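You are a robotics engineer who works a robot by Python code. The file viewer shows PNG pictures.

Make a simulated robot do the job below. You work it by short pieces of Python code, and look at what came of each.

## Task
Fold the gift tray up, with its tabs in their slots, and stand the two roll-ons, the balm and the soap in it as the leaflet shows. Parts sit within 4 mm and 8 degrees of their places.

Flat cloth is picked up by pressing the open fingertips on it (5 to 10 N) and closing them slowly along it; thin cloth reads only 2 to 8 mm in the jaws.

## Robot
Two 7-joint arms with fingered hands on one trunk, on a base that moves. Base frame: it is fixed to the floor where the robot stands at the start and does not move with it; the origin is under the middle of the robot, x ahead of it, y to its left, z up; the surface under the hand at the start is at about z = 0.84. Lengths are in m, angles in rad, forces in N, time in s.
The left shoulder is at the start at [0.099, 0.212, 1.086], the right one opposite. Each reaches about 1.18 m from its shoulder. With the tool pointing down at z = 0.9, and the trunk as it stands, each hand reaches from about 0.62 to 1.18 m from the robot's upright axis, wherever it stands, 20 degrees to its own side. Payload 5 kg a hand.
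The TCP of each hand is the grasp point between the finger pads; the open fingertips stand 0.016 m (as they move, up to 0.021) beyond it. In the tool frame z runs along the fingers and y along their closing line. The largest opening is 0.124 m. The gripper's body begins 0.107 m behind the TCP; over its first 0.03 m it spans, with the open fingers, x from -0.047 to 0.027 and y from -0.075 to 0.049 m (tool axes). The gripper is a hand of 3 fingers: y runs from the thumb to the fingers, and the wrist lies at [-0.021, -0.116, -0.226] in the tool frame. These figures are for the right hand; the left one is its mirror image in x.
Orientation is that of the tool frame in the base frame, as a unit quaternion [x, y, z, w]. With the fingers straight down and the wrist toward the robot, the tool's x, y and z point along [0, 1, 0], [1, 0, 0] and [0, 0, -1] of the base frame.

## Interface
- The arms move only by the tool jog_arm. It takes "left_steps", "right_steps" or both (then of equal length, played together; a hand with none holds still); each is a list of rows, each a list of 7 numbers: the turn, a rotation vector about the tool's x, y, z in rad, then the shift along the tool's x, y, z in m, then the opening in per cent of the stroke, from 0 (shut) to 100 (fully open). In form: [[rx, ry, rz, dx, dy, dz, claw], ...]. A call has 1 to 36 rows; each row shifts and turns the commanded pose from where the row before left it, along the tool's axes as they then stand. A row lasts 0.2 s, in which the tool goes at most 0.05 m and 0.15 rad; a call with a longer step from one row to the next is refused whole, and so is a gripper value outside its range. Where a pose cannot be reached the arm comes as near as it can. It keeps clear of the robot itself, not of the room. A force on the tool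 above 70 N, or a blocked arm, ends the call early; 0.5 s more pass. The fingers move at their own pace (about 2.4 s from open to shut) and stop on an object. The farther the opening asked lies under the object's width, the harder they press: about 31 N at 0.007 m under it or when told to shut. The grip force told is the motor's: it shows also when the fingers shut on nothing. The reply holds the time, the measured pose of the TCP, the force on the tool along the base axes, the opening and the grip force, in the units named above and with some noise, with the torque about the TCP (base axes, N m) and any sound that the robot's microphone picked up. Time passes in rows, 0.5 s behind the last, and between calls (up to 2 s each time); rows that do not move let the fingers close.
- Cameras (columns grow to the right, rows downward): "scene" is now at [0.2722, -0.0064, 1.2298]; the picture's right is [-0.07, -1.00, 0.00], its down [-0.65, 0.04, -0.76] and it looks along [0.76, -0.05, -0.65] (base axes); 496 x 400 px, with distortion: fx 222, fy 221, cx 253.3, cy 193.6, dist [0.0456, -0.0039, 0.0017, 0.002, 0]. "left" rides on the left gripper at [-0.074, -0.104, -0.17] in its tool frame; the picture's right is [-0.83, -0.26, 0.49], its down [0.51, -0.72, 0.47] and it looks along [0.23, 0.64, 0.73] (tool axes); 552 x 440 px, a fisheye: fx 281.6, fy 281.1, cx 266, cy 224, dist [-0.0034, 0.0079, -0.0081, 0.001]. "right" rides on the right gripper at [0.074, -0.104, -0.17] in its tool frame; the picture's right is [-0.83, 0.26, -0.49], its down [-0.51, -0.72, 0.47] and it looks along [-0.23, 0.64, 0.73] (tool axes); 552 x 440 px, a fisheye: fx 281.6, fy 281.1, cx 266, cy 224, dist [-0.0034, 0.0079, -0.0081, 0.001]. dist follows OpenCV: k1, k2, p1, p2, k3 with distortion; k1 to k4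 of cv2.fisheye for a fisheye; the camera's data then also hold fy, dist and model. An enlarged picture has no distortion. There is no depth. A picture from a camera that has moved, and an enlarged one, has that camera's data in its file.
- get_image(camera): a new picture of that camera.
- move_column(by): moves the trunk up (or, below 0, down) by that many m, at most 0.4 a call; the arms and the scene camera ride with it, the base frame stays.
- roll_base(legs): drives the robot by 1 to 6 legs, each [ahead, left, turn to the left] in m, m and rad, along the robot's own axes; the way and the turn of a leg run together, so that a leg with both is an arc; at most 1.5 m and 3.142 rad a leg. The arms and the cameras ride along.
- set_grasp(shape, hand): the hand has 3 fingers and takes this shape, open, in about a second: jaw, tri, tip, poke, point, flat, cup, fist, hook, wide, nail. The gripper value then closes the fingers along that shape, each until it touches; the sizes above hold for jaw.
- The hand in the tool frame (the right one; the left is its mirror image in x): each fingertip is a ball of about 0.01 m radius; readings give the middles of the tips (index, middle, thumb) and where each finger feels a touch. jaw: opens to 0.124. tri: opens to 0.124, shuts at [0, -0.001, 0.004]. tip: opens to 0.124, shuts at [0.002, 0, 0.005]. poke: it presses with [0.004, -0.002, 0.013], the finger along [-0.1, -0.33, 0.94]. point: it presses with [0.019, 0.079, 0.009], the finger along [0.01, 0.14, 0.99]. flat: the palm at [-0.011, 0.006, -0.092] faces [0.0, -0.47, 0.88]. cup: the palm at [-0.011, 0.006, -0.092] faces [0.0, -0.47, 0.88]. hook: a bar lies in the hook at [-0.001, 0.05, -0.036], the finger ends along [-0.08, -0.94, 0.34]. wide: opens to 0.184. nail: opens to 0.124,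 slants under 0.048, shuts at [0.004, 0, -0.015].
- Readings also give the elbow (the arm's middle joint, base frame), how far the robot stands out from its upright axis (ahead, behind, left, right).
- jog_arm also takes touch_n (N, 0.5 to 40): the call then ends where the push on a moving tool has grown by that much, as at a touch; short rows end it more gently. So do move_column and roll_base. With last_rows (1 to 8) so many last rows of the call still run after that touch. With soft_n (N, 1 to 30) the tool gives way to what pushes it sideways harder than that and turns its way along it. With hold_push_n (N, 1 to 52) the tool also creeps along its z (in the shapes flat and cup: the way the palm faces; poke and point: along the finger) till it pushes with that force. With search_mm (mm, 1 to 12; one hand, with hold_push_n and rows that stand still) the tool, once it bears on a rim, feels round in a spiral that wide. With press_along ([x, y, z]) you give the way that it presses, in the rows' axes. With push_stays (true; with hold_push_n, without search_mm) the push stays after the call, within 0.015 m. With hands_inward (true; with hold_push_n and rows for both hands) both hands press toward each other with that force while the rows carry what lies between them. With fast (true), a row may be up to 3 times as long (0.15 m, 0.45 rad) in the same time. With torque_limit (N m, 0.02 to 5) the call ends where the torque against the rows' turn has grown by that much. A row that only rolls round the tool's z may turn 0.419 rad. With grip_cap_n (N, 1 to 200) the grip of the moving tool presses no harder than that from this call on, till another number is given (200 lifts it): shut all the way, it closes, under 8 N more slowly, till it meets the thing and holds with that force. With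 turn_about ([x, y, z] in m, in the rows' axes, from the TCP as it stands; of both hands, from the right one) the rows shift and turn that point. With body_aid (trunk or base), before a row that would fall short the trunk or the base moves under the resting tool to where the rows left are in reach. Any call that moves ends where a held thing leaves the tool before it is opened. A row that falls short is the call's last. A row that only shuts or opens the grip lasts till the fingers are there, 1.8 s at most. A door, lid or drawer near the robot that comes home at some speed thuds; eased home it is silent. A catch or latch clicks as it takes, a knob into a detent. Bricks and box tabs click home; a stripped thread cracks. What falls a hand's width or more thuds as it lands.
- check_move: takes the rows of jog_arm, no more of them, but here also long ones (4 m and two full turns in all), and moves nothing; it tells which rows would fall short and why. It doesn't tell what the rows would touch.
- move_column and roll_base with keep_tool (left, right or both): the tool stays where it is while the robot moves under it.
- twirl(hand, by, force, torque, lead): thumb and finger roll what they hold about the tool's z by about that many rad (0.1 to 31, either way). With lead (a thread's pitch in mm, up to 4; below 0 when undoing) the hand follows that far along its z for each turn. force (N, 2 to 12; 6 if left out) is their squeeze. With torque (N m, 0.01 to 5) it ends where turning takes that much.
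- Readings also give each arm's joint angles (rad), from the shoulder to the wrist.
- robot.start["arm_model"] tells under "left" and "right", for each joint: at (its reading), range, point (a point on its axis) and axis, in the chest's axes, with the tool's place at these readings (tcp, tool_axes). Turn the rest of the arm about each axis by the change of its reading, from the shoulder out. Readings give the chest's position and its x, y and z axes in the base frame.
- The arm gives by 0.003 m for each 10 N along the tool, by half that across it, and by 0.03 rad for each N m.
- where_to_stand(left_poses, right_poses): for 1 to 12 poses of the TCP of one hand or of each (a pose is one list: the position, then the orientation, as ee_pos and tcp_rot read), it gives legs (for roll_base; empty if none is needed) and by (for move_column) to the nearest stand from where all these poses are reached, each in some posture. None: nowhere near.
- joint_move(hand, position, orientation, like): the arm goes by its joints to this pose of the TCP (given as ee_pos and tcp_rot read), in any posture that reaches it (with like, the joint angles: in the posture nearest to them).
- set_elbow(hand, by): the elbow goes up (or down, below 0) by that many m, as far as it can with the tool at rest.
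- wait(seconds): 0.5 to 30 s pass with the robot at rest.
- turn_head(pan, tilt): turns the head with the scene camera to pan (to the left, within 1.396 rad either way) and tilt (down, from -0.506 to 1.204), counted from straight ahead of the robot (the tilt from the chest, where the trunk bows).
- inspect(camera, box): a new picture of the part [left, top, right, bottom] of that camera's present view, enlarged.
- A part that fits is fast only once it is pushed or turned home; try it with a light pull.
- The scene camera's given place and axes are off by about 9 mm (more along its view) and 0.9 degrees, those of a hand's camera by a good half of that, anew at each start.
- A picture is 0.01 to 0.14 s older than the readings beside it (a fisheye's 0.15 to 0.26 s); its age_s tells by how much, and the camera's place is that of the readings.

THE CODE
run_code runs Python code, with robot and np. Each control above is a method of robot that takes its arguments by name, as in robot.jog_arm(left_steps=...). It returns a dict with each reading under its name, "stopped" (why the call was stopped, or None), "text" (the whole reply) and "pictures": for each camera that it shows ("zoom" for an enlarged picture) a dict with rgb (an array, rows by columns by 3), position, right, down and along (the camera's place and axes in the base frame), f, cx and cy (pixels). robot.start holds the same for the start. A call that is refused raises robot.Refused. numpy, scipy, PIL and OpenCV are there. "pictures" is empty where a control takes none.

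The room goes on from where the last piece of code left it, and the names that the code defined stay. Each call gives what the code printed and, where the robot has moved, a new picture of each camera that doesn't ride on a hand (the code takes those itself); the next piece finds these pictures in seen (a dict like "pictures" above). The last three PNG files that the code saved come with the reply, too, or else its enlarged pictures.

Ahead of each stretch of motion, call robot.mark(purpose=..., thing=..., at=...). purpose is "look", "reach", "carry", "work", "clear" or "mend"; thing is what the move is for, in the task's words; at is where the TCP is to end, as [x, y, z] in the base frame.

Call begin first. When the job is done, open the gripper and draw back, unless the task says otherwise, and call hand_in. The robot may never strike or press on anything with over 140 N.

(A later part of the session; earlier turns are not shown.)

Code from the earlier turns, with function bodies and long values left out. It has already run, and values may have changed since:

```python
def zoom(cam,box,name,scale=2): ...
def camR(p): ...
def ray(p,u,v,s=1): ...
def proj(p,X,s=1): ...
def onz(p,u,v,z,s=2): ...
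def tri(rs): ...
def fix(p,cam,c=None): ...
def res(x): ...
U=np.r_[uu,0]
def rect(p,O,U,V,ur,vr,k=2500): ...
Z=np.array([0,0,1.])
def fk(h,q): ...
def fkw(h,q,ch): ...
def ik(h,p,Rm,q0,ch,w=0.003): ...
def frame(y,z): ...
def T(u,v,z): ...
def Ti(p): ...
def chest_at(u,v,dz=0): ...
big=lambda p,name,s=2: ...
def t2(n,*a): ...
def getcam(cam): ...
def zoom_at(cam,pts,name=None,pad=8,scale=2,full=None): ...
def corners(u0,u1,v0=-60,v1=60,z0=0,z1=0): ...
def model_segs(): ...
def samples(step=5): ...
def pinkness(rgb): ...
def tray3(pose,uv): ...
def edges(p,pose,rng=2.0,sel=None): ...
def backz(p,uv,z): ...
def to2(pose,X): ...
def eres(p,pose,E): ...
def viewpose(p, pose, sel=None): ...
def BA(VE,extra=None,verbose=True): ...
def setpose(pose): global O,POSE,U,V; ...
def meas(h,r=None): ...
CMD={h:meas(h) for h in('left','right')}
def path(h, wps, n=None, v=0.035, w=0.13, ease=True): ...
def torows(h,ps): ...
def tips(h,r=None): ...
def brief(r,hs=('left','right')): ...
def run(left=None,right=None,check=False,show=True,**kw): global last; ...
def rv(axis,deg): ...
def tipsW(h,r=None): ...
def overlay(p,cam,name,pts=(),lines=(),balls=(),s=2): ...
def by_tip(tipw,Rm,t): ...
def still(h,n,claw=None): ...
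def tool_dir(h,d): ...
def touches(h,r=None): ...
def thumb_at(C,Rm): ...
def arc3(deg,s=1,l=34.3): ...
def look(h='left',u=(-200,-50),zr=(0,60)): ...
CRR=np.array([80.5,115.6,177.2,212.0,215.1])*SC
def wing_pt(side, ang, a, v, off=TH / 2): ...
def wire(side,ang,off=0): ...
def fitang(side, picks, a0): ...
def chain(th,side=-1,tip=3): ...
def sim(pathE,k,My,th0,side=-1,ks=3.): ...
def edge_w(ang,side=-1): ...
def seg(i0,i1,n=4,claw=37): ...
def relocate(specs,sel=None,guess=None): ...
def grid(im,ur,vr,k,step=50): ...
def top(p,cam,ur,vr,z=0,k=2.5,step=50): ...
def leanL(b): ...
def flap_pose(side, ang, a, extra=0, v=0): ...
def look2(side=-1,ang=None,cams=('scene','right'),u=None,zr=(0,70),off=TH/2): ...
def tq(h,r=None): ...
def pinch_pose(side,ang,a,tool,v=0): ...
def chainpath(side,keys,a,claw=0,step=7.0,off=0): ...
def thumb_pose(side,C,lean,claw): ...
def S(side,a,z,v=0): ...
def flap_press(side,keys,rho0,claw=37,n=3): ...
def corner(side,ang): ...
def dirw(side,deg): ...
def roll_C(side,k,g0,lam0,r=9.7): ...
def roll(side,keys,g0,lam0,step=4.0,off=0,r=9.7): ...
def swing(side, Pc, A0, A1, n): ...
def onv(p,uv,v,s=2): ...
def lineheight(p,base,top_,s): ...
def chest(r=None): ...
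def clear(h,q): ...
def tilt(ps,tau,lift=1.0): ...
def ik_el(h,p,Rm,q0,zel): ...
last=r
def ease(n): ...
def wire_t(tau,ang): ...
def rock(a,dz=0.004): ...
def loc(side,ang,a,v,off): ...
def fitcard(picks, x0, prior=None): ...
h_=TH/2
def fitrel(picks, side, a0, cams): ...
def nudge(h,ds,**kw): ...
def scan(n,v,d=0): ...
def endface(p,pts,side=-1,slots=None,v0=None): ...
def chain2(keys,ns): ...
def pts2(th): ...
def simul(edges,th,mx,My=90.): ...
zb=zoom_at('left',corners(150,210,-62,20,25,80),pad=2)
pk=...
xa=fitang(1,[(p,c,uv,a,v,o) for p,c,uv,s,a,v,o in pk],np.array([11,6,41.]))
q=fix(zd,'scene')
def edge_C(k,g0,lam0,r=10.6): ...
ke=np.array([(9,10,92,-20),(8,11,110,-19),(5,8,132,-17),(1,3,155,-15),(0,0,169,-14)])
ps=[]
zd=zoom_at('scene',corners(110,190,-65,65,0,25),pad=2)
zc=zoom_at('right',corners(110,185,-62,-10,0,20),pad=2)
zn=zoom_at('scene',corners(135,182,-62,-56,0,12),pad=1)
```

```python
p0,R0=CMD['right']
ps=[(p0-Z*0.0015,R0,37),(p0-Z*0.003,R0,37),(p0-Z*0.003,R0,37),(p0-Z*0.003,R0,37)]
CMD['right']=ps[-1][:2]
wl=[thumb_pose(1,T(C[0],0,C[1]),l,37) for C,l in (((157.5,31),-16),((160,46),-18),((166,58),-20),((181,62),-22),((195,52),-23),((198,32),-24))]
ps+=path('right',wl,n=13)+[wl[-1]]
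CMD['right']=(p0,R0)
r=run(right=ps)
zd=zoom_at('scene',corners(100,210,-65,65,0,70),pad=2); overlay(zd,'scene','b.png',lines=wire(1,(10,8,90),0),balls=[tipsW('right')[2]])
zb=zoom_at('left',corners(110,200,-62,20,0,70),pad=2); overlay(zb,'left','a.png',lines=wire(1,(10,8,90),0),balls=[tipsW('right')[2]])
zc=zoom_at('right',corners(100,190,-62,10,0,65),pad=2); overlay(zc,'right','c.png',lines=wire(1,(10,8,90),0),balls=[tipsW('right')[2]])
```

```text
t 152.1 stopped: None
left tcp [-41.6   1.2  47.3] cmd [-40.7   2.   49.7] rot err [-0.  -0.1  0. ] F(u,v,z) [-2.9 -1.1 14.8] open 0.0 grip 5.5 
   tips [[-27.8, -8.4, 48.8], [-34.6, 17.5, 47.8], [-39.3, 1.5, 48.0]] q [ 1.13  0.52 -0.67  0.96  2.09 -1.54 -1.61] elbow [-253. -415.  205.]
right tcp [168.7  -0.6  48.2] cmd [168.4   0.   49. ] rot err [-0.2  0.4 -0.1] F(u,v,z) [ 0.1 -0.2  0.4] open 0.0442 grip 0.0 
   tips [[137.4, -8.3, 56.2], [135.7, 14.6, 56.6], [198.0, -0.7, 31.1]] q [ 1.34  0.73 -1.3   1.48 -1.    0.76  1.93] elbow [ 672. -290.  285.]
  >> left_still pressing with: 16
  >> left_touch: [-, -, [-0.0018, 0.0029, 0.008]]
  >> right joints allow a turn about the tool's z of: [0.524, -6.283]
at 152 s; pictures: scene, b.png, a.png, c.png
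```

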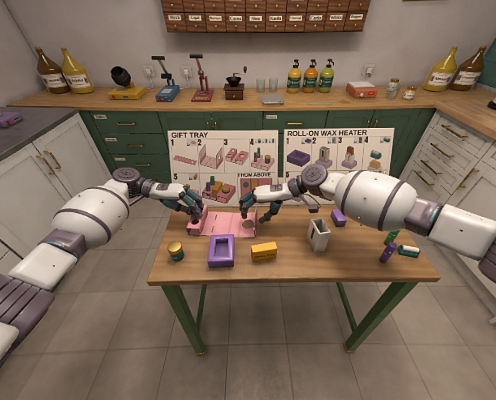

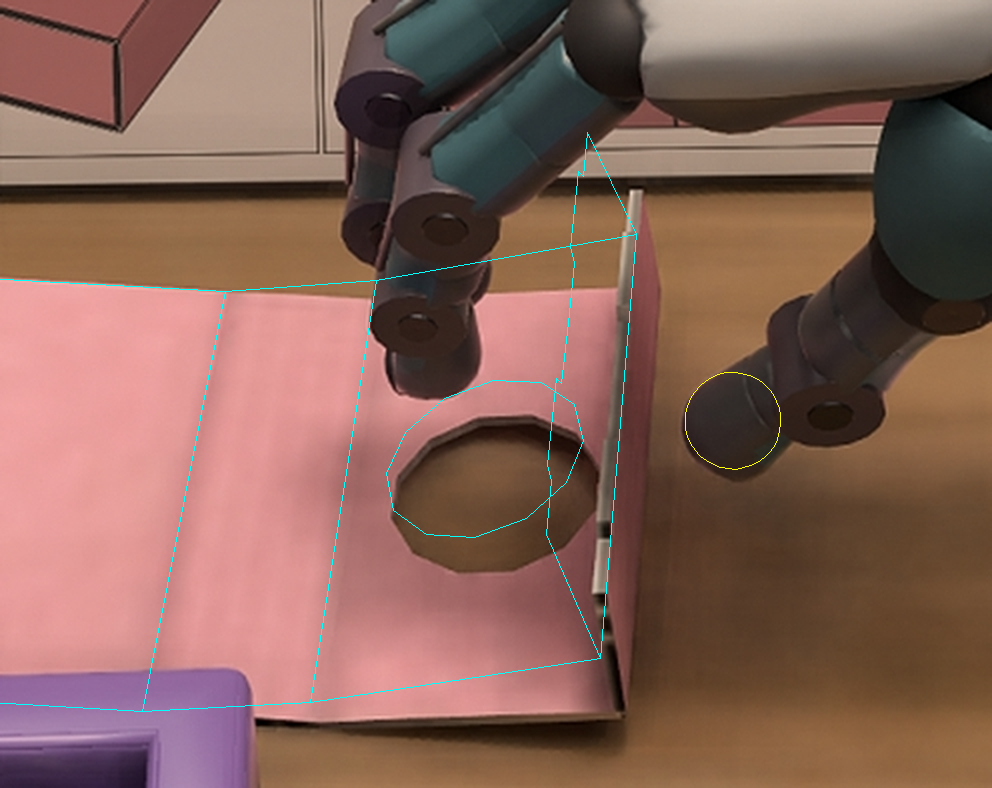

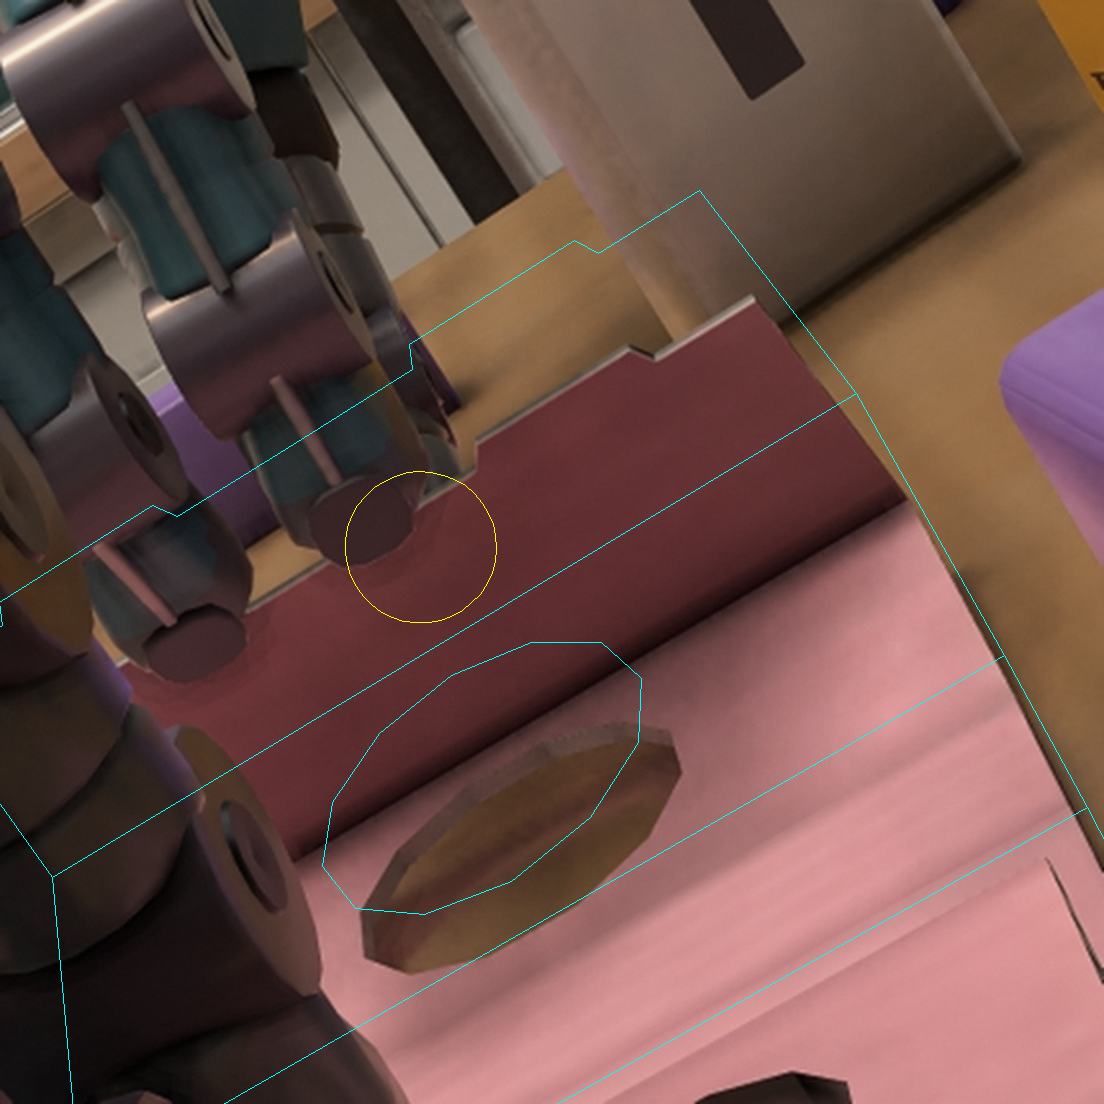

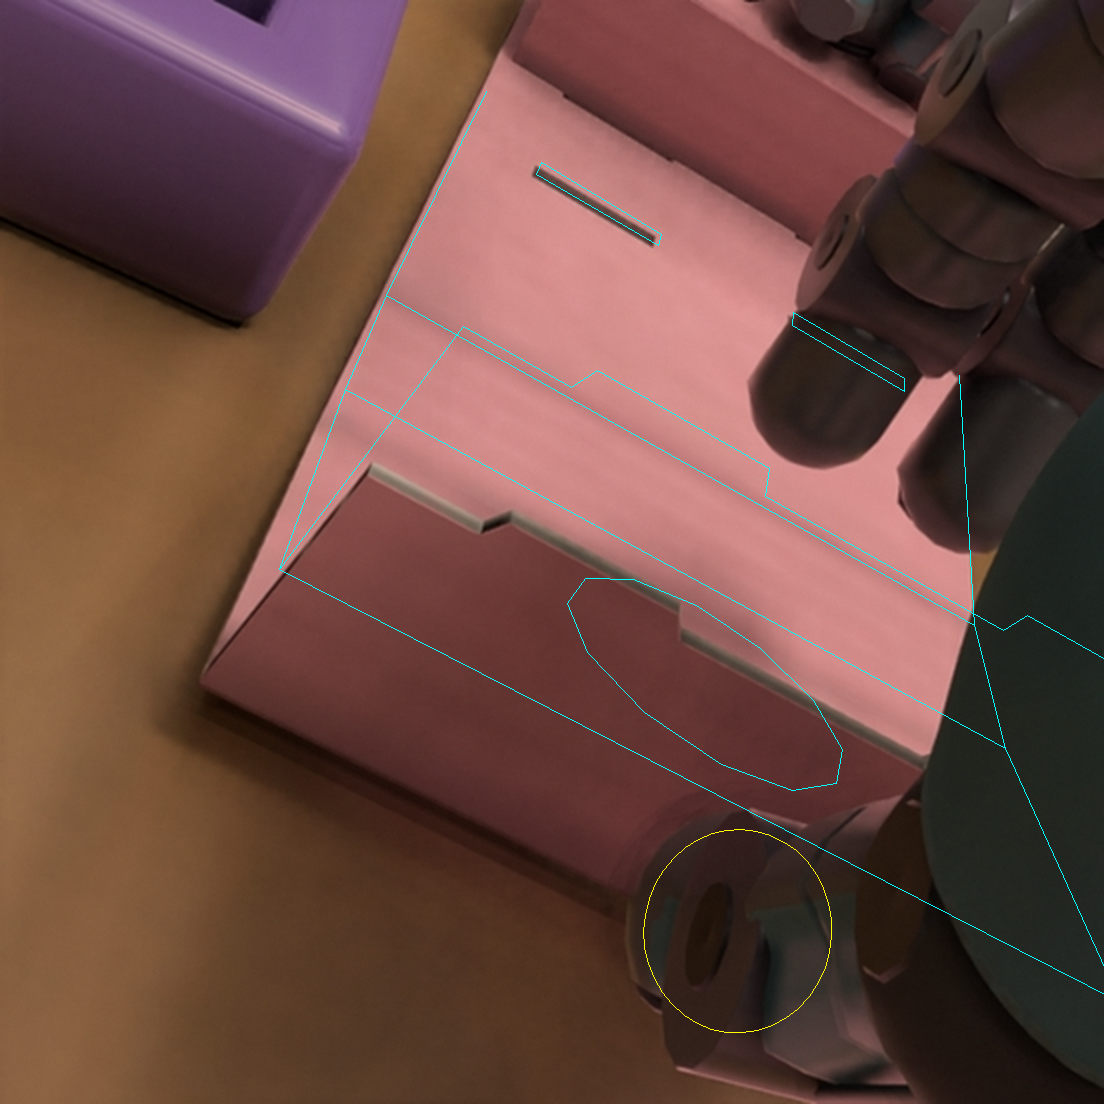

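```python
pk=[(zd,'scene',(620,715),1,CRR[2],-59.7,0),(zd,'scene',(600,597),1,CRR[3],-56.8,0),(zd,'scene',(636,191),1,CRR[3],56.8,0),(zd,'scene',(312,721),1,CRR[1],-59.7,0),(zd,'scene',(496,494),1,147.7,0,h_/2),(zd,'scene',(225,292),1,CRR[0],59.7,h_),
(zc,'right',(205,676),1,CRR[2],-59.7,0),(zc,'right',(371,470),1,CRR[3],-56.8,0),(zc,'right',(596,206),1,18.8,-30,h_),(zc,'right',(512,517),1,CRR[4],-41.5,0),(zc,'right',(680,605),1,CRR[4],-18.5,0),
(zb,'left',(752,300),1,CRR[3],-56.8,h_/2),(zb,'left',(906,497),1,CRR[2],-59.7,h_/2),(zb,'left',(521,848),1,147.7,0,h_/2)]
xa=fitrel(pk,1,[2,5,90],['scene','right','left'])
q=fix(zd,'scene'); print(onv(q,(620,715),-60).round(1),onv(q,(600,597),-57.1).round(1),onv(q,(636,191),56.5).round(1),onv(q,(312,721),-60).round(1))
zn=zoom_at('scene',corners(105,185,-62,-56,0,45),pad=1); big(zn,'a.png')
zn2=zoom_at('scene',corners(-70,0,-62,20,0,60),pad=1); big(zn2,'b.png')
```

```text
[ 2.   4.5 90.2  0.5 -1.1 -0.3 -0.6  0.6  1.5]
res [[-0.5, 0.6], [-0.2, -0.6], [-0.3, -0.3], [0.8, 0.2], [-0.1, 0.2], [0.3, -0.0], [-0.2, 0.2], [0.1, -0.1], [0.3, -0.7], [-0.4, -0.3], [0.5, 0.5], [-0.1, -0.8], [0.5, 0.9], [-0.6, -0.4]]
tab tip [173.    0.   44.8] corner [177.4   0.    7. ]
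[178.4 -60.    7. ] [174.  -57.1  39.8] [174.1  56.5  40.6] [115.6 -60.   -0.8]
at 152 s; pictures: a.png, b.png
```

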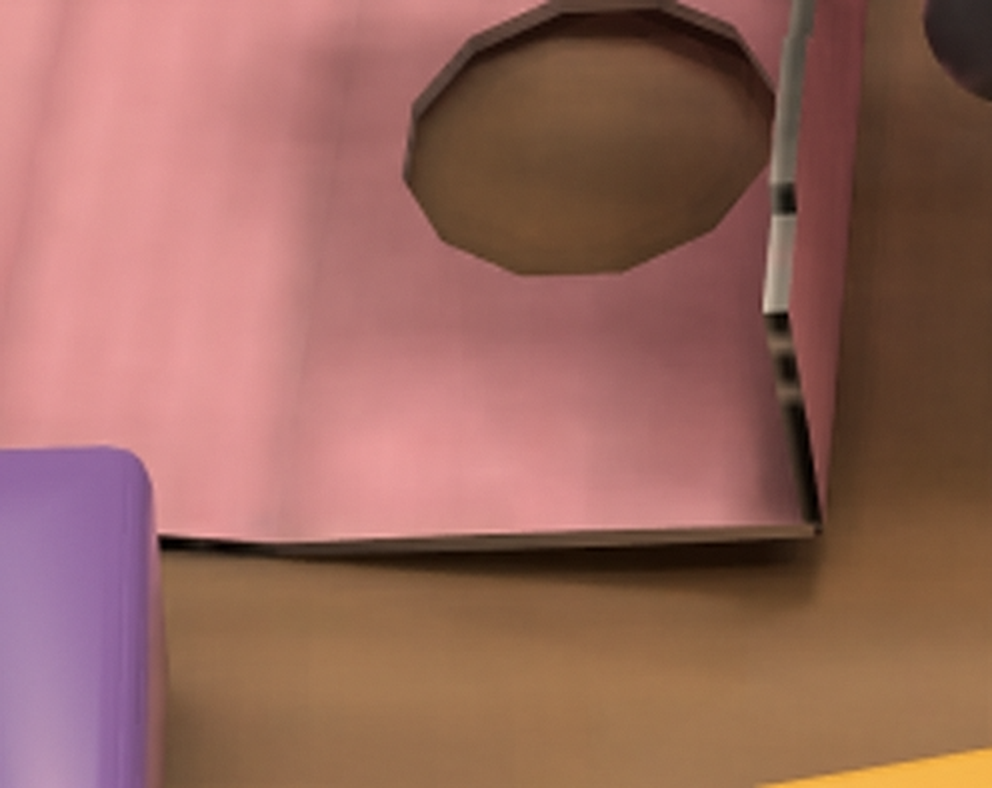

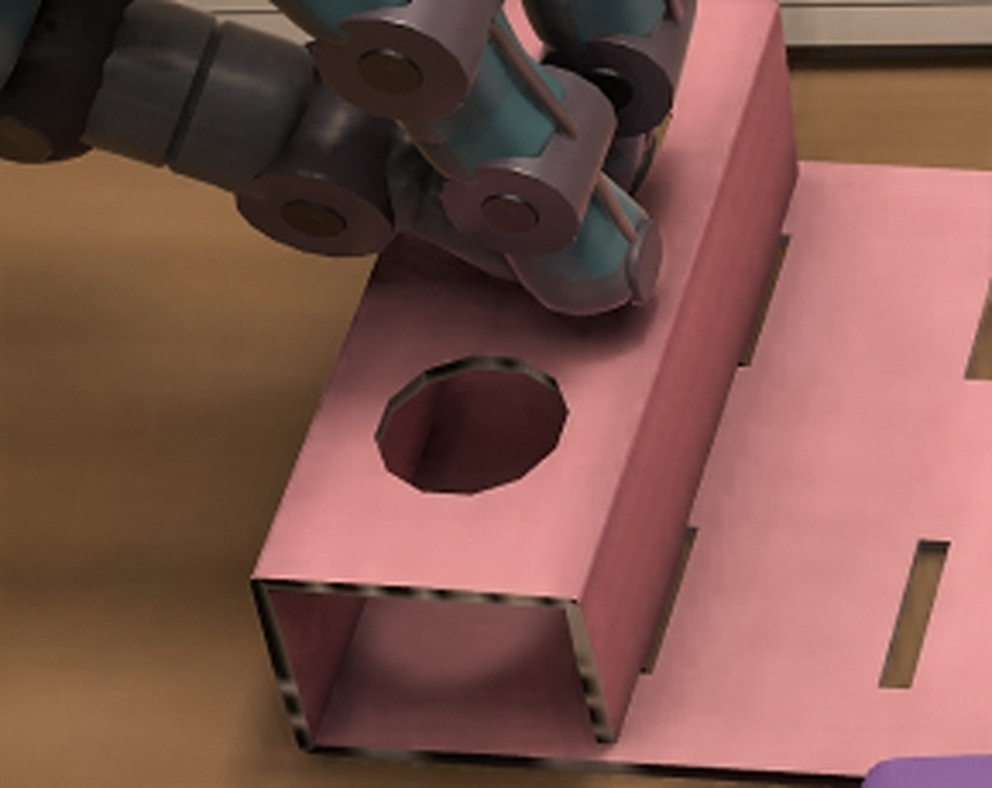

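```python
VR=33
def rollR(k,nu0=7,rho0=5.6,lam0=-25,c0=37,R=9.0,r=9.9,bias=0):
    # k: th1,th2,th3,lean,claw ; thumb ball rolls from the flap face over the corner to the top panel
    psi=k[0]+k[1]; fd=psi+k[2]; dl=(k[3]-lam0)+0.35*(k[4]-c0); K=wing_pt(1,k[:3],CRR[2],VR,0)
    rho=rho0-R*np.radians(fd-90-nu0-dl); nuc=nu0+np.degrees(rho0/R)+dl
    if rho>0: C=K+rho/1000*dirw(1,fd)+r/1000*dirw(1,fd-90)
    elif nuc>=psi-90: C=K+r/1000*dirw(1,nuc)
    else: C=K-R/1000*np.radians(psi-90-nuc)*dirw(1,psi)+r/1000*dirw(1,psi-90)
    return C-bias/1000*dirw(1,k[0]+8)+U*0.0006
K1=np.array([(1.5,5.5,90,-25,37,0),(2.5,8,97,-25,37,1.2),(6,14,100,-25,37,2.0),(15,23,94,-25,37,2.2),(27,34,91,-25,37,2.2)])
def keyrows(K,ns):
    ps=[]
    for a,b,n in zip(K[:-1],K[1:],ns):
        for t in np.arange(1,n+1)/n:
            k=a*(1-t)+b*t; ps.append(thumb_pose(1,rollR(k[:5],bias=k[5]),k[3],k[4]))
    return ps
Cs=rollR(K1[0][:5]); print(Ti(Cs))
pm,Rm=meas('right'); CMD['right']=(pm+Z*0.0004,CMD['right'][1])
ap=path('right',[thumb_pose(1,T(197,24,19),-25,37),thumb_pose(1,T(192.5,VR,14),-25,37)],n=5)+[thumb_pose(1,Cs,-25,37)]
ps=ap+keyrows(K1,(2,2,4,4))
for a in ps: print(Ti(a[0]+a[1]@np.array([0,-(a[2]*0.00062+0.011),0.0035])).round(1))
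q=np.array(last['right_joint angles'])
for i in (5,len(ps)-1):
    q,e=ik('right',ps[i][0],ps[i][1],q,chest()); print(q.round(2),round(e,4),clear('right',q))
for k in ((56,62,90,-30,20),(80,80,90,-35,6),(90,90,90,-35,6)):
    a=thumb_pose(1,rollR(k),k[3],k[4]); q,e=ik('right',a[0],a[1],q,chest()); print(Ti(rollR(k)).round(),q.round(2),round(e,4),clear('right',q))
run(right=ps,check=True)
```

```text
[187.1265  33.      14.0719]
[199.3   5.4  28.7]
[199.7  13.3  24.9]
[198.2  21.2  20.6]
[195.1  27.9  16.8]
[192.5  33.   14. ]
[187.1  33.   14.1]
[185.8  33.   16.1]
[184.5  33.   18.2]
[182.5  33.   24.1]
[180.2  33.   29.9]
[178.   33.   35.6]
[175.5  33.   41.2]
[172.6  33.   46.7]
[169.4  33.   51.9]
[164.9  33.   58.2]
[159.8  33.   64.1]
[154.2  33.   69.5]
[148.2  33.   74.4]
[ 1.33  0.65 -1.26  1.33 -0.95  0.82  1.84] 0.0 (array([ 640., -278.,  269.]), {'purple': 109, 'wax': 165, 'cap': 105, 'sleeve': 34, 'green': 147})
[ 1.41  0.63 -1.29  1.39 -1.    0.79  1.98] 0.0 (array([ 629., -258.,  297.]), {'purple': 157, 'wax': 204, 'cap': 159, 'sleeve': 85, 'green': 189})
[80. 33. 88.] [ 1.39  0.55 -1.25  1.35 -0.96  0.75  1.95] 0.0 (array([ 594., -250.,  280.]), {'purple': 166, 'wax': 221, 'cap': 165, 'sleeve': 77, 'green': 204})
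[40. 33. 61.] [ 1.3   0.47 -1.18  1.27 -0.91  0.75  1.81] 0.0 (array([ 563., -259.,  242.]), {'purple': 150, 'wax': 223, 'cap': 142, 'sleeve': 36, 'green': 199})
[30. 33. 44.] [ 1.29  0.44 -1.18  1.23 -0.91  0.75  1.78] 0.0 (array([ 551., -260.,  233.]), {'purple': 148, 'wax': 227, 'cap': 137, 'sleeve': 24, 'green': 201})
18 rows: every row is in reach
right fingertips at the last pose, as now bent (base frame): [[0.799, 0.13, 0.944], [0.821, 0.12, 0.944], [0.78, 0.072, 0.917]]
at 152 s; pictures: scene
```

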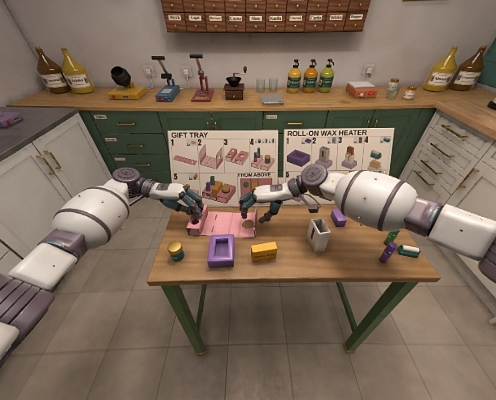

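```python
robot.mark(purpose='work',thing='right wing of the gift tray, folded into a tube',at=[float(a) for a in ps[-1][0]])
r=run(right=ps)
print(touches('right'))
zd=zoom_at('scene',corners(70,190,-65,65,0,95),pad=2); overlay(zd,'scene','b.png',lines=wire(1,(27,34,91),0),balls=[tipsW('right')[2]])
zn=zoom_at('scene',corners(-70,0,-62,-20,0,38),pad=1); big(zn,'a.png')
```

```text
t 156.2 stopped: None
left tcp [-41.5   1.3  47.4] cmd [-40.7   2.   49.7] rot err [-0.1 -0.2 -0. ] F(u,v,z) [-2.1 -0.2 15.9] open 0.0 grip 5.2 
   tips [[-28.8, -8.0, 48.6], [-34.3, 17.5, 47.2], [-39.3, 1.6, 48.1]] q [ 1.13  0.52 -0.66  0.96  2.09 -1.54 -1.62] elbow [-253. -415.  205.]
right tcp [119.9  34.   92. ] cmd [119.   33.   91.9] rot err [-0.3  0.2  0.1] F(u,v,z) [1.  0.2 0.6] open 0.0453 grip 0.1 
   tips [[88.7, 26.2, 100.5], [86.9, 49.1, 101.0], [147.9, 33.0, 75.2]] q [ 1.42  0.63 -1.3   1.39 -1.    0.79  1.99] elbow [ 627. -254.  298.]
  >> left_still pressing with: 16
  >> left_touch: [-, -, [-0.0036, 0.0017, 0.007]]
  >> right_touch: [-, -, [0.0055, -0.0368, 0.0163]]
  >> right joints allow a turn about the tool's z of: [0.524, -6.283]
[None, None, [146.5, 28.5, 61.9]]
at 156 s; pictures: scene, b.png, a.png
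```

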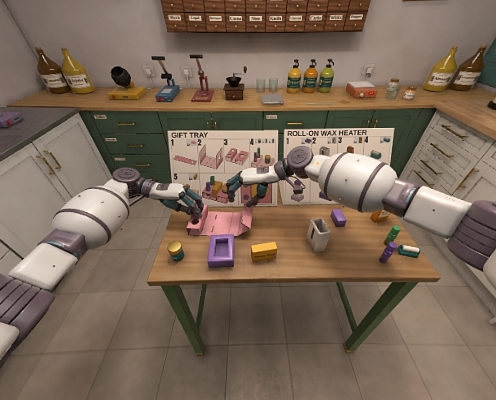

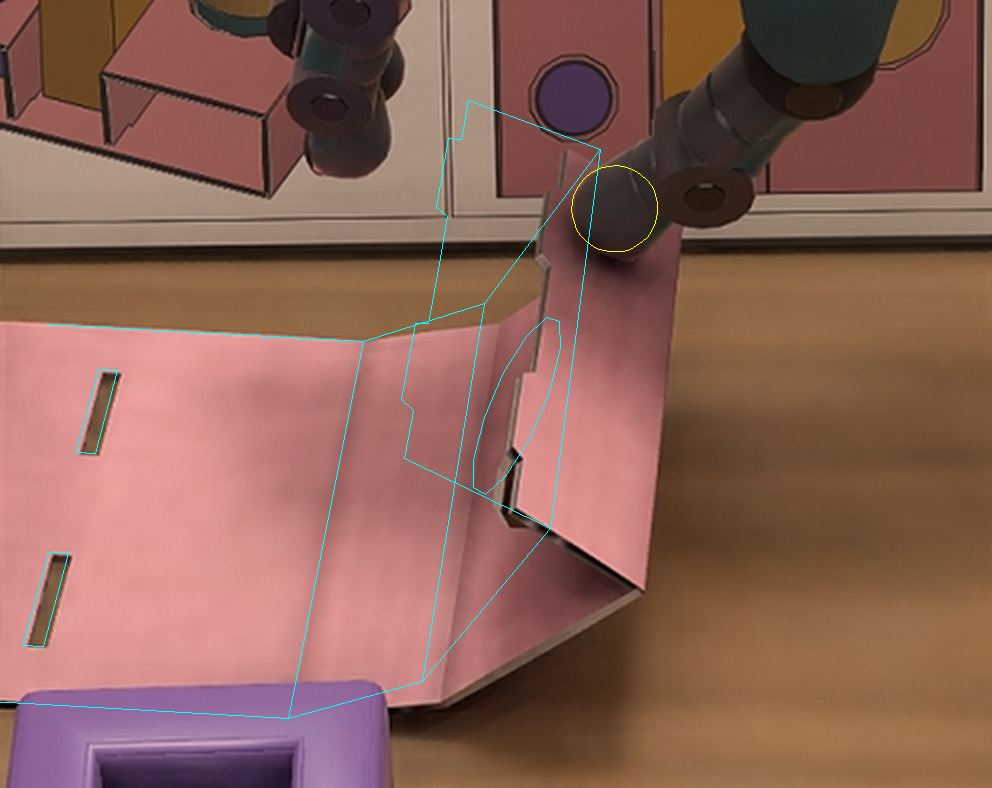

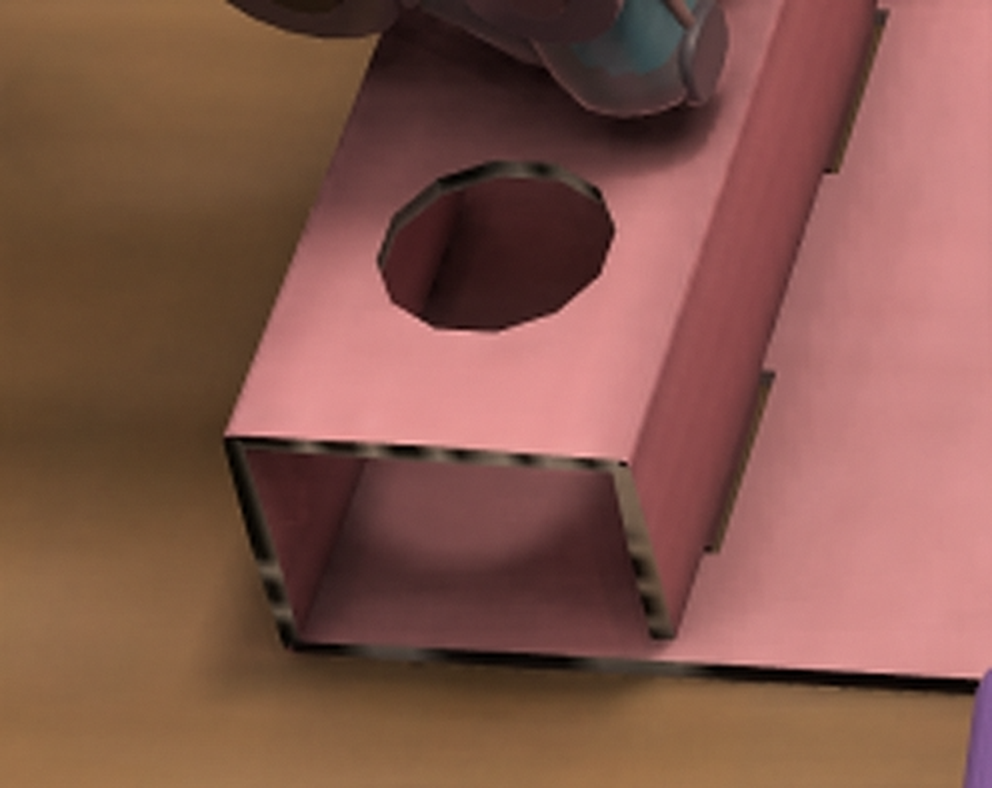

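```python
xa=fitang(1,[(zd,'scene',(441,706),CRR[1],-59.7,0),(zd,'scene',(641,591),CRR[2],-59.7,0),(zd,'scene',(513,511),CRR[3],-56.8,0),(zd,'scene',(565,149),CRR[3],56.8,0),(zd,'scene',(497,324),CRR[1],59.7,h_)],np.array([15,22,105.]))
print(Ti(corner(1,xa)).round(1))
wl=[thumb_pose(1,T(C[0],VR,C[1]),-25,37) for C in ((162,68),(175,57),(185,46),(187,39))]
ps=path('right',wl,n=6)+[wl[-1]]
robot.mark(purpose='mend',thing='outer corner of the right wing',at=[float(a) for a in ps[-1][0]])
r=run(right=ps)
zd=zoom_at('scene',corners(100,200,-65,65,0,70),pad=2); overlay(zd,'scene','b.png',lines=wire(1,(14,10,92),0),balls=[tipsW('right')[2]])
zb=zoom_at('left',corners(110,200,-62,40,0,70),pad=2); overlay(zb,'left','a.png',lines=wire(1,(14,10,92),0),balls=[tipsW('right')[2]])
zc=zoom_at('right',corners(100,190,-62,40,0,65),pad=2); overlay(zc,'right','c.png',lines=wire(1,(14,10,92),0),balls=[tipsW('right')[2]])
```

```text
angles [13.  29.5 97.7] res [-4. -1. -3.  5. -0. -1. -0.  1. -1. -1.]
[160.7  -0.   48.6]
t 158.2 stopped: None
left tcp [-41.4   1.4  47.4] cmd [-40.7   2.   49.7] rot err [-0.1 -0.2 -0. ] F(u,v,z) [-1.1 -1.  16.6] open 0.0 grip 5.3 
   tips [[-28.7, -7.9, 48.6], [-34.2, 17.6, 47.2], [-39.2, 1.7, 48.1]] q [ 1.13  0.52 -0.66  0.96  2.09 -1.54 -1.61] elbow [-253. -415.  205.]
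right tcp [155.3  33.4  56.6] cmd [157.7  33.   56.5] rot err [-0.1  0.3  0.1] F(u,v,z) [ 0.3 -0.1 -0.8] open 0.0447 grip 0.1 
   tips [[124.1, 25.6, 65.2], [122.4, 48.5, 65.7], [184.6, 33.8, 38.7]] q [ 1.36  0.66 -1.27  1.36 -0.96  0.82  1.88] elbow [ 643. -273.  283.]
  >> left_still pressing with: 16
  >> left_touch: [-, -, [-0.0028, 0.0021, 0.0076]]
  >> right joints allow a turn about the tool's z of: [0.524, -6.283]
at 158 s; pictures: scene, b.png, a.png, c.png
```

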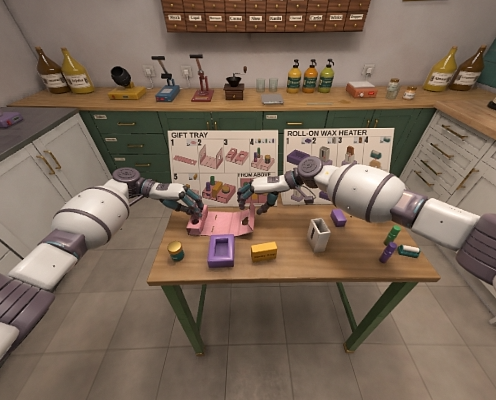

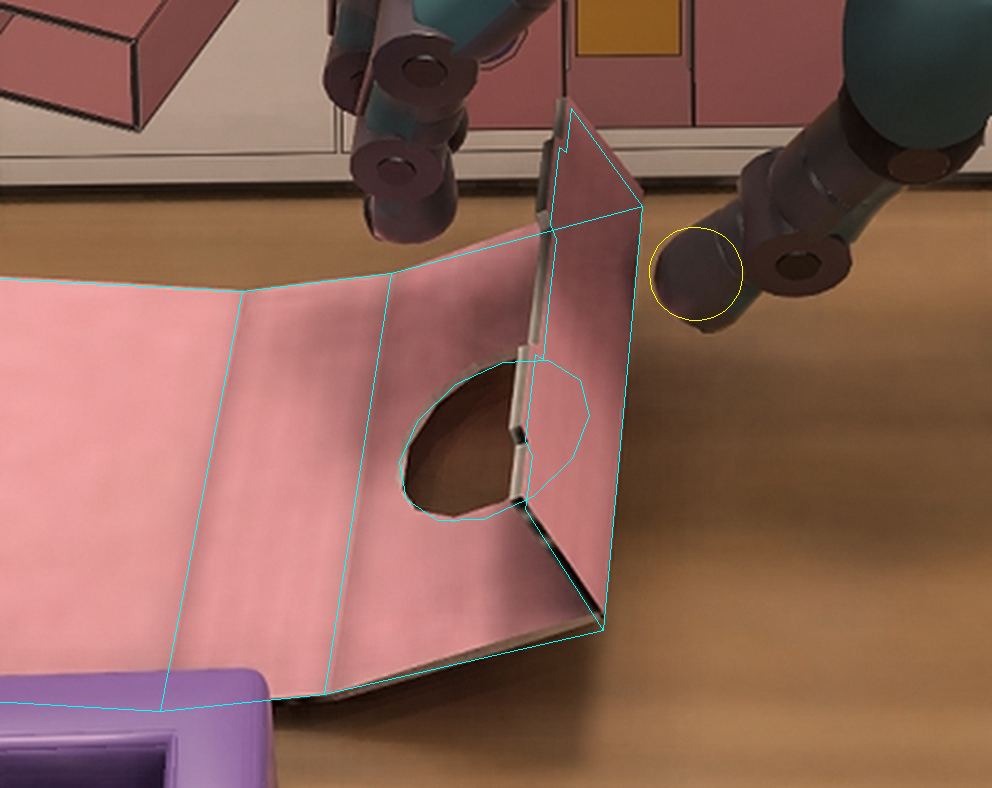

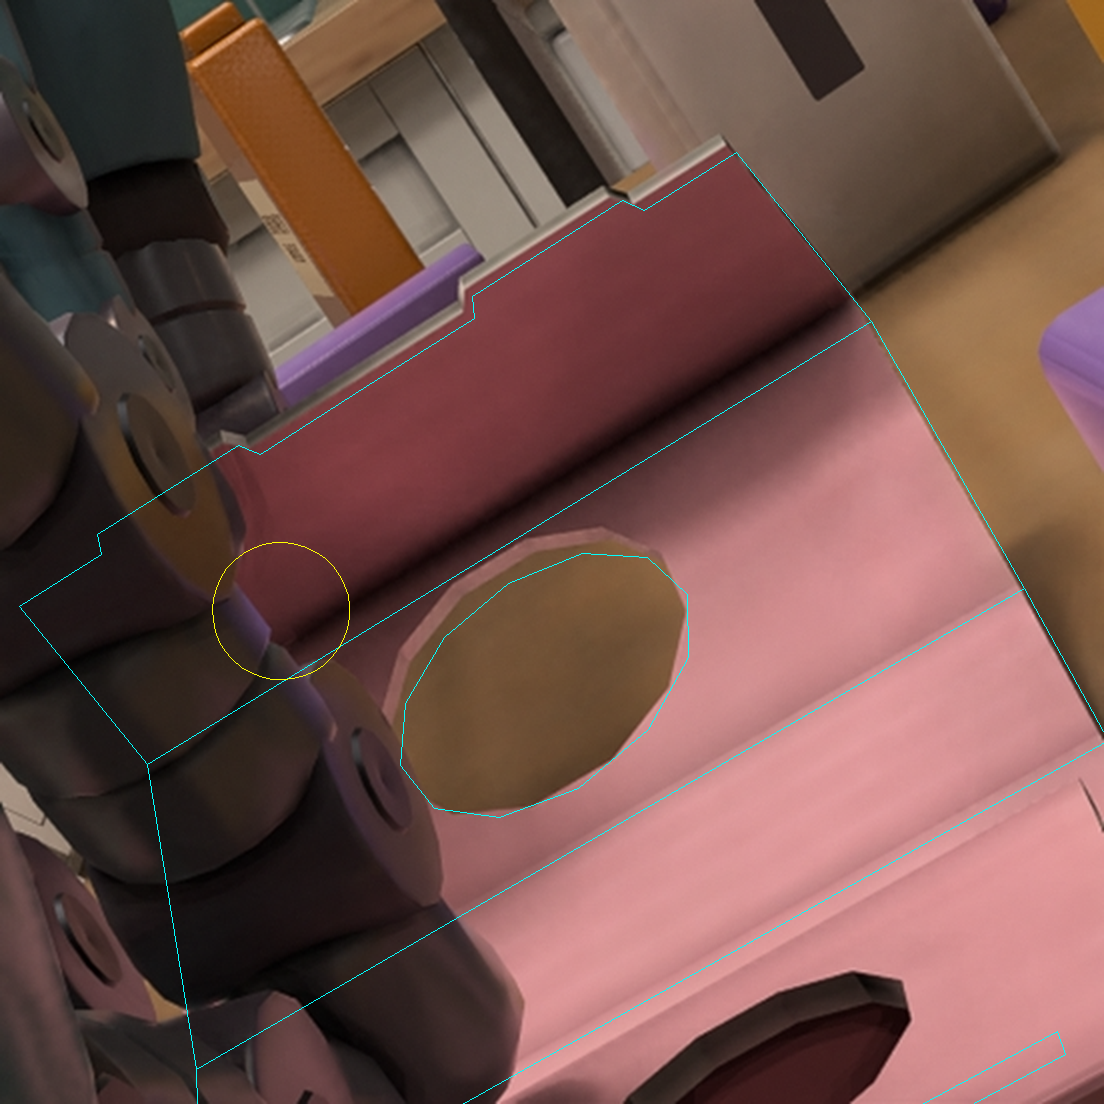

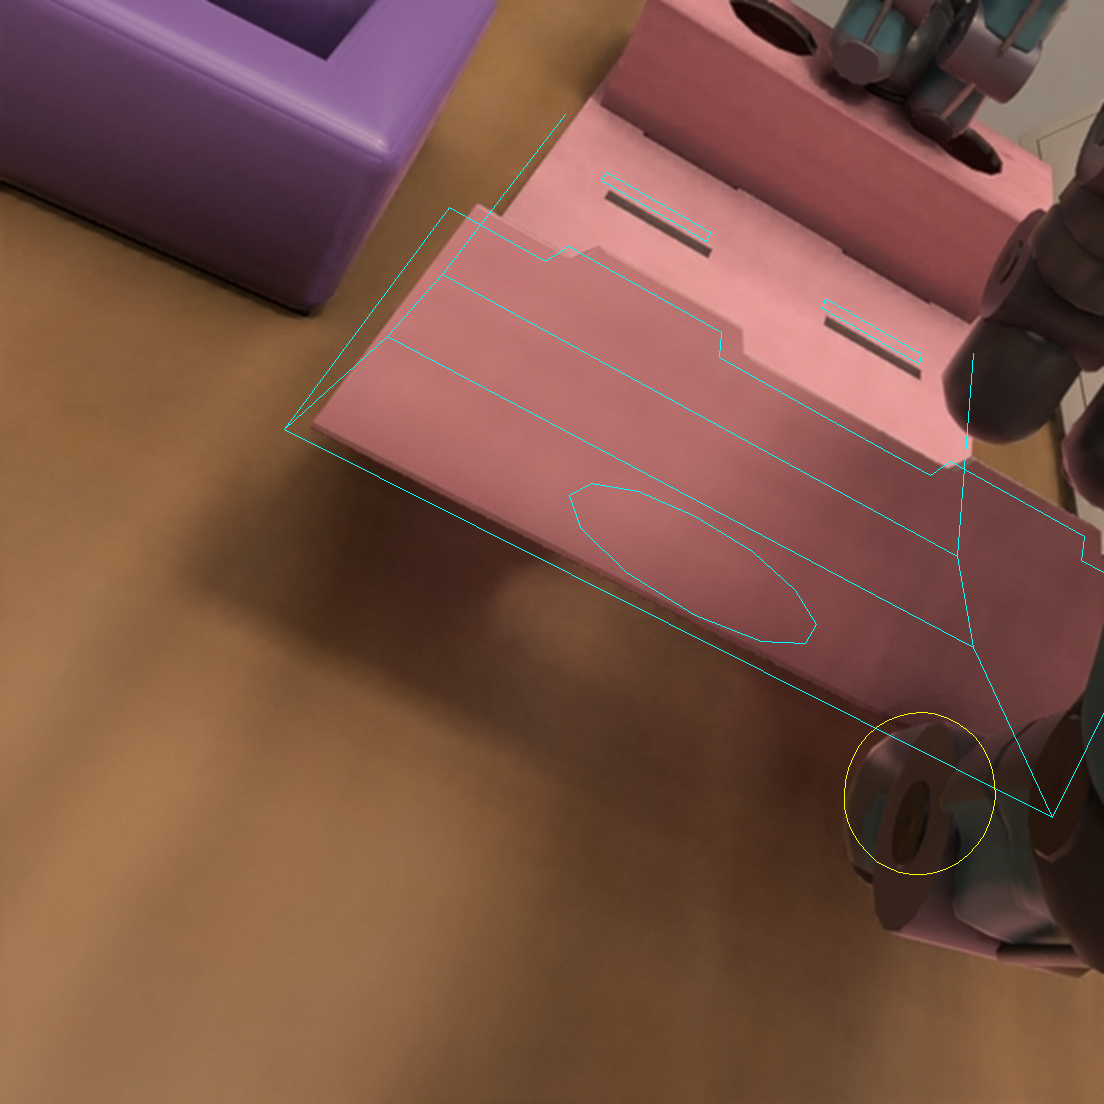

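```python
xa=fitang(1,[(zd,'scene',(327,695),CRR[1],-59.7,0),(zd,'scene',(600,619),CRR[2],-59.7,0),(zd,'scene',(517,500),CRR[3],-56.8,0),(zd,'scene',(564,99),CRR[3],56.8,0),(zd,'scene',(644,195),CRR[2],59.7,-h_)],np.array([13,15,91.]))
print(Ti(corner(1,xa)).round(1))
def keyrows(K,ns):
    ps=[]
    for a,b,n in zip(K[:-1],K[1:],ns):
        for t in np.arange(1,n+1)/n:
            k=a*(1-t)+b*t; ps.append(thumb_pose(1,rollR(k[:5],nu0=20,rho0=0,bias=k[5]),k[3],k[4]))
    return ps
K2=np.array([(13,15,91,-25,37,-4),(13,15,91,-25,37,2.0),(16,24,91,-25,37,2.8),(22,36,91,-25,37,2.4),(32,50,91,-25,37,2.0),(44,63,91,-25,37,1.5)])
ps=keyrows(K2,(3,3,3,4,4))
for a in ps: print(Ti(a[0]+a[1]@np.array([0,-(a[2]*0.00062+0.011),0.0035])).round(1))
robot.mark(purpose='work',thing='right wing of the gift tray, folded into a tube',at=[float(a) for a in ps[-1][0]])
r=run(right=ps)
print(touches('right'))
zd=zoom_at('scene',corners(30,170,-65,65,0,100),pad=2); overlay(zd,'scene','b.png',lines=wire(1,(44,63,91),0),balls=[tipsW('right')[2]])
zn=zoom_at('scene',corners(-70,0,-62,-20,0,38),pad=1); big(zn,'a.png')
```

```text
angles [14.7 12.  90. ] res [-3. -2. -3.  2.  0. -0. -0. -1. -5.  5.]
[170.1  -0.   35.5]
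[181.5  33.   39.9]
[179.6  33.   39.2]
[177.8  33.   38.5]
[175.2  33.   42.7]
[172.4  33.   46.7]
[169.4  33.   50.6]
[164.8  33.   56.4]
[159.6  33.   61.8]
[154.1  33.   66.7]
[147.9  33.   71.2]
[141.4  33.   75.1]
[134.7  33.   78.3]
[127.7  33.   80.8]
[120.1  33.   83. ]
[112.4  33.   84.3]
[104.7  33.   84.9]
[97.  33.  84.7]
t 162.1 stopped: None
left tcp [-41.4   1.4  47.4] cmd [-40.7   2.   49.7] rot err [-0.  -0.2  0.1] F(u,v,z) [-2.2 -0.1 16.5] open 0.0 grip 5.1 
   tips [[-28.7, -7.9, 48.6], [-34.2, 17.6, 47.2], [-39.2, 1.7, 48.1]] q [ 1.13  0.52 -0.66  0.96  2.09 -1.54 -1.62] elbow [-250. -417.  203.]
right tcp [ 66.   33.3 102.7] cmd [ 67.8  33.  102.2] rot err [-0.2  0.3 -0.2] F(u,v,z) [ 0.4  0.2 -0.9] open 0.0453 grip 0.0 
   tips [[34.8, 25.6, 111.3], [33.2, 48.5, 111.8], [95.4, 33.7, 84.9]] q [ 1.46  0.55 -1.33  1.36 -1.03  0.75  2.05] elbow [ 595. -239.  301.]
  >> left_still pressing with: 16
  >> left_touch: [-, -, [-0.0028, 0.0025, 0.0083]]
  >> right joints allow a turn about the tool's z of: [0.349, -6.283]
[]
at 162 s; pictures: scene, b.png, a.png
```

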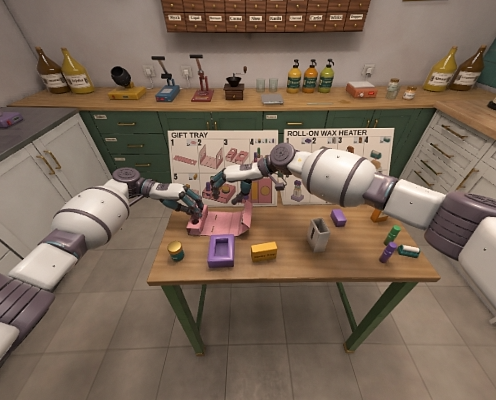

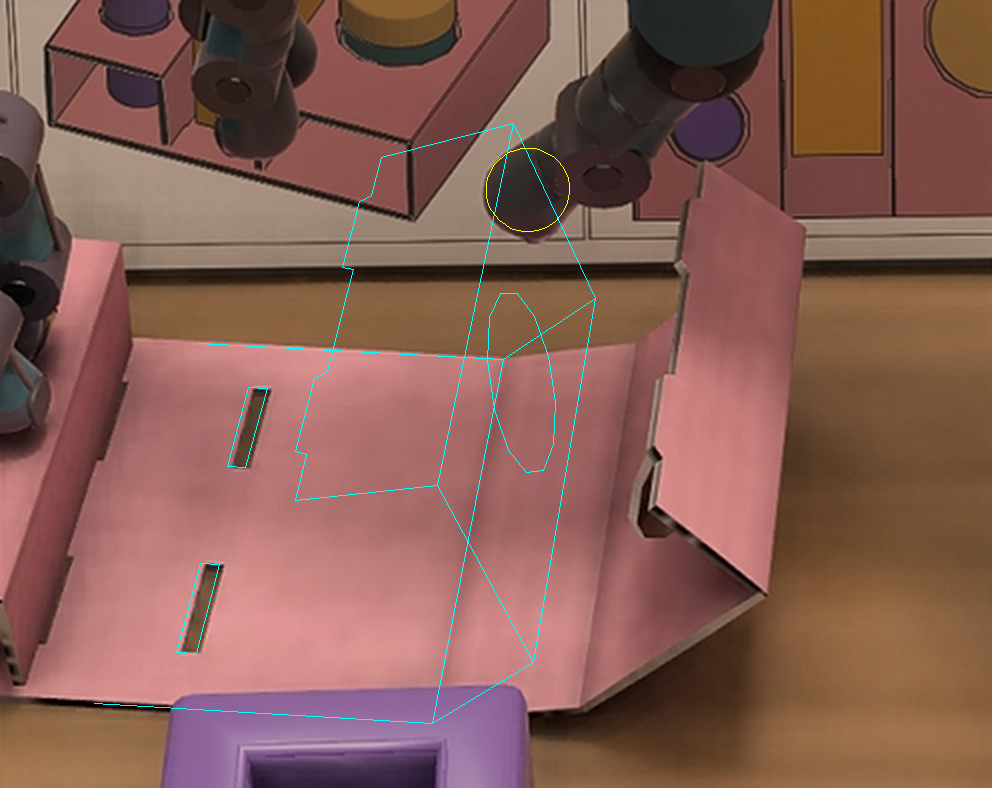

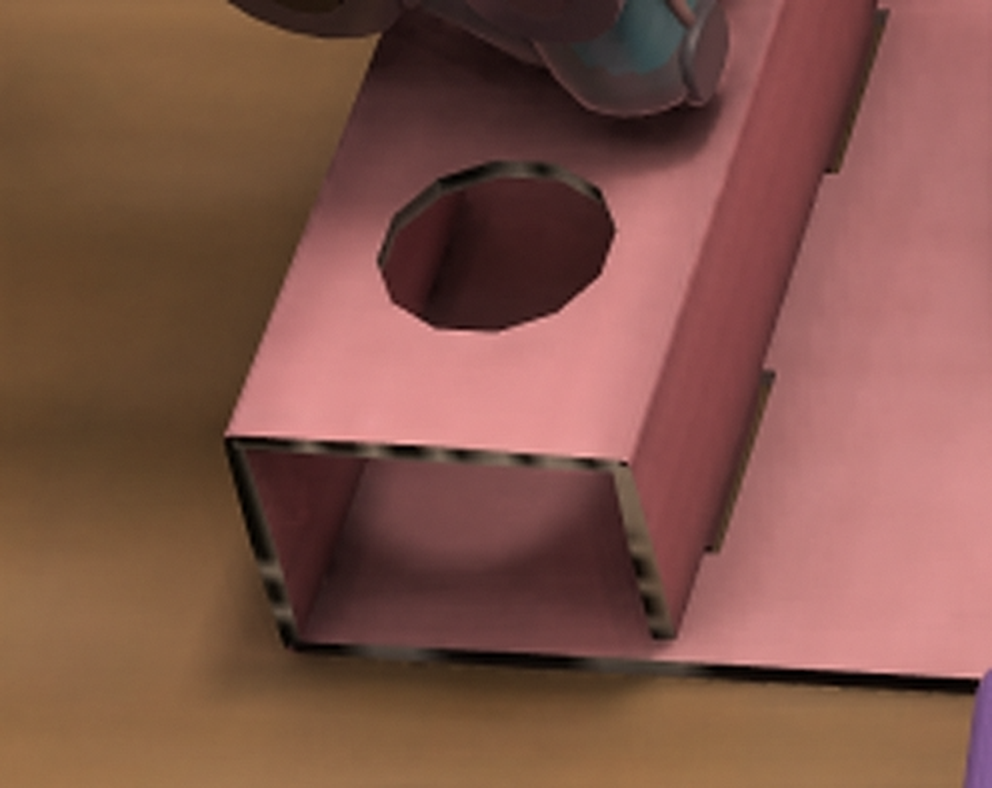

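```python
zd2=zoom_at('scene',corners(105,170,-62,-56,0,75),pad=2); big(zd2,'a.png')
zb=zoom_at('left',corners(70,170,-62,40,0,80),pad=2); overlay(zb,'left','b.png',lines=wire(1,(13,30,92),0))
xa=fitang(1,[(zd,'scene',(582,708),CRR[1],-59.7,0),(zd,'scene',(765,594),CRR[2],-59.7,0),(zd,'scene',(655,511),CRR[3],-56.8,0),(zd,'scene',(704,162),CRR[3],56.8,0),(zd,'scene',(806,228),CRR[2],59.7,-h_),(zd,'scene',(638,343),CRR[1],59.7,h_)],np.array([13,30,91.]))
print(Ti(corner(1,xa)).round(1),Ti(wing_pt(1,xa,CRR[4],0,0)).round(1))
```

```text
angles [13.7 30.6 89.3] res [-7.  1. -3.  5. -1. -3. -1. -0. -1.  8. -7. -2.]
[159.3   0.   50.4] [133.1   0.   77.9]
at 162 s; pictures: a.png, b.png
```

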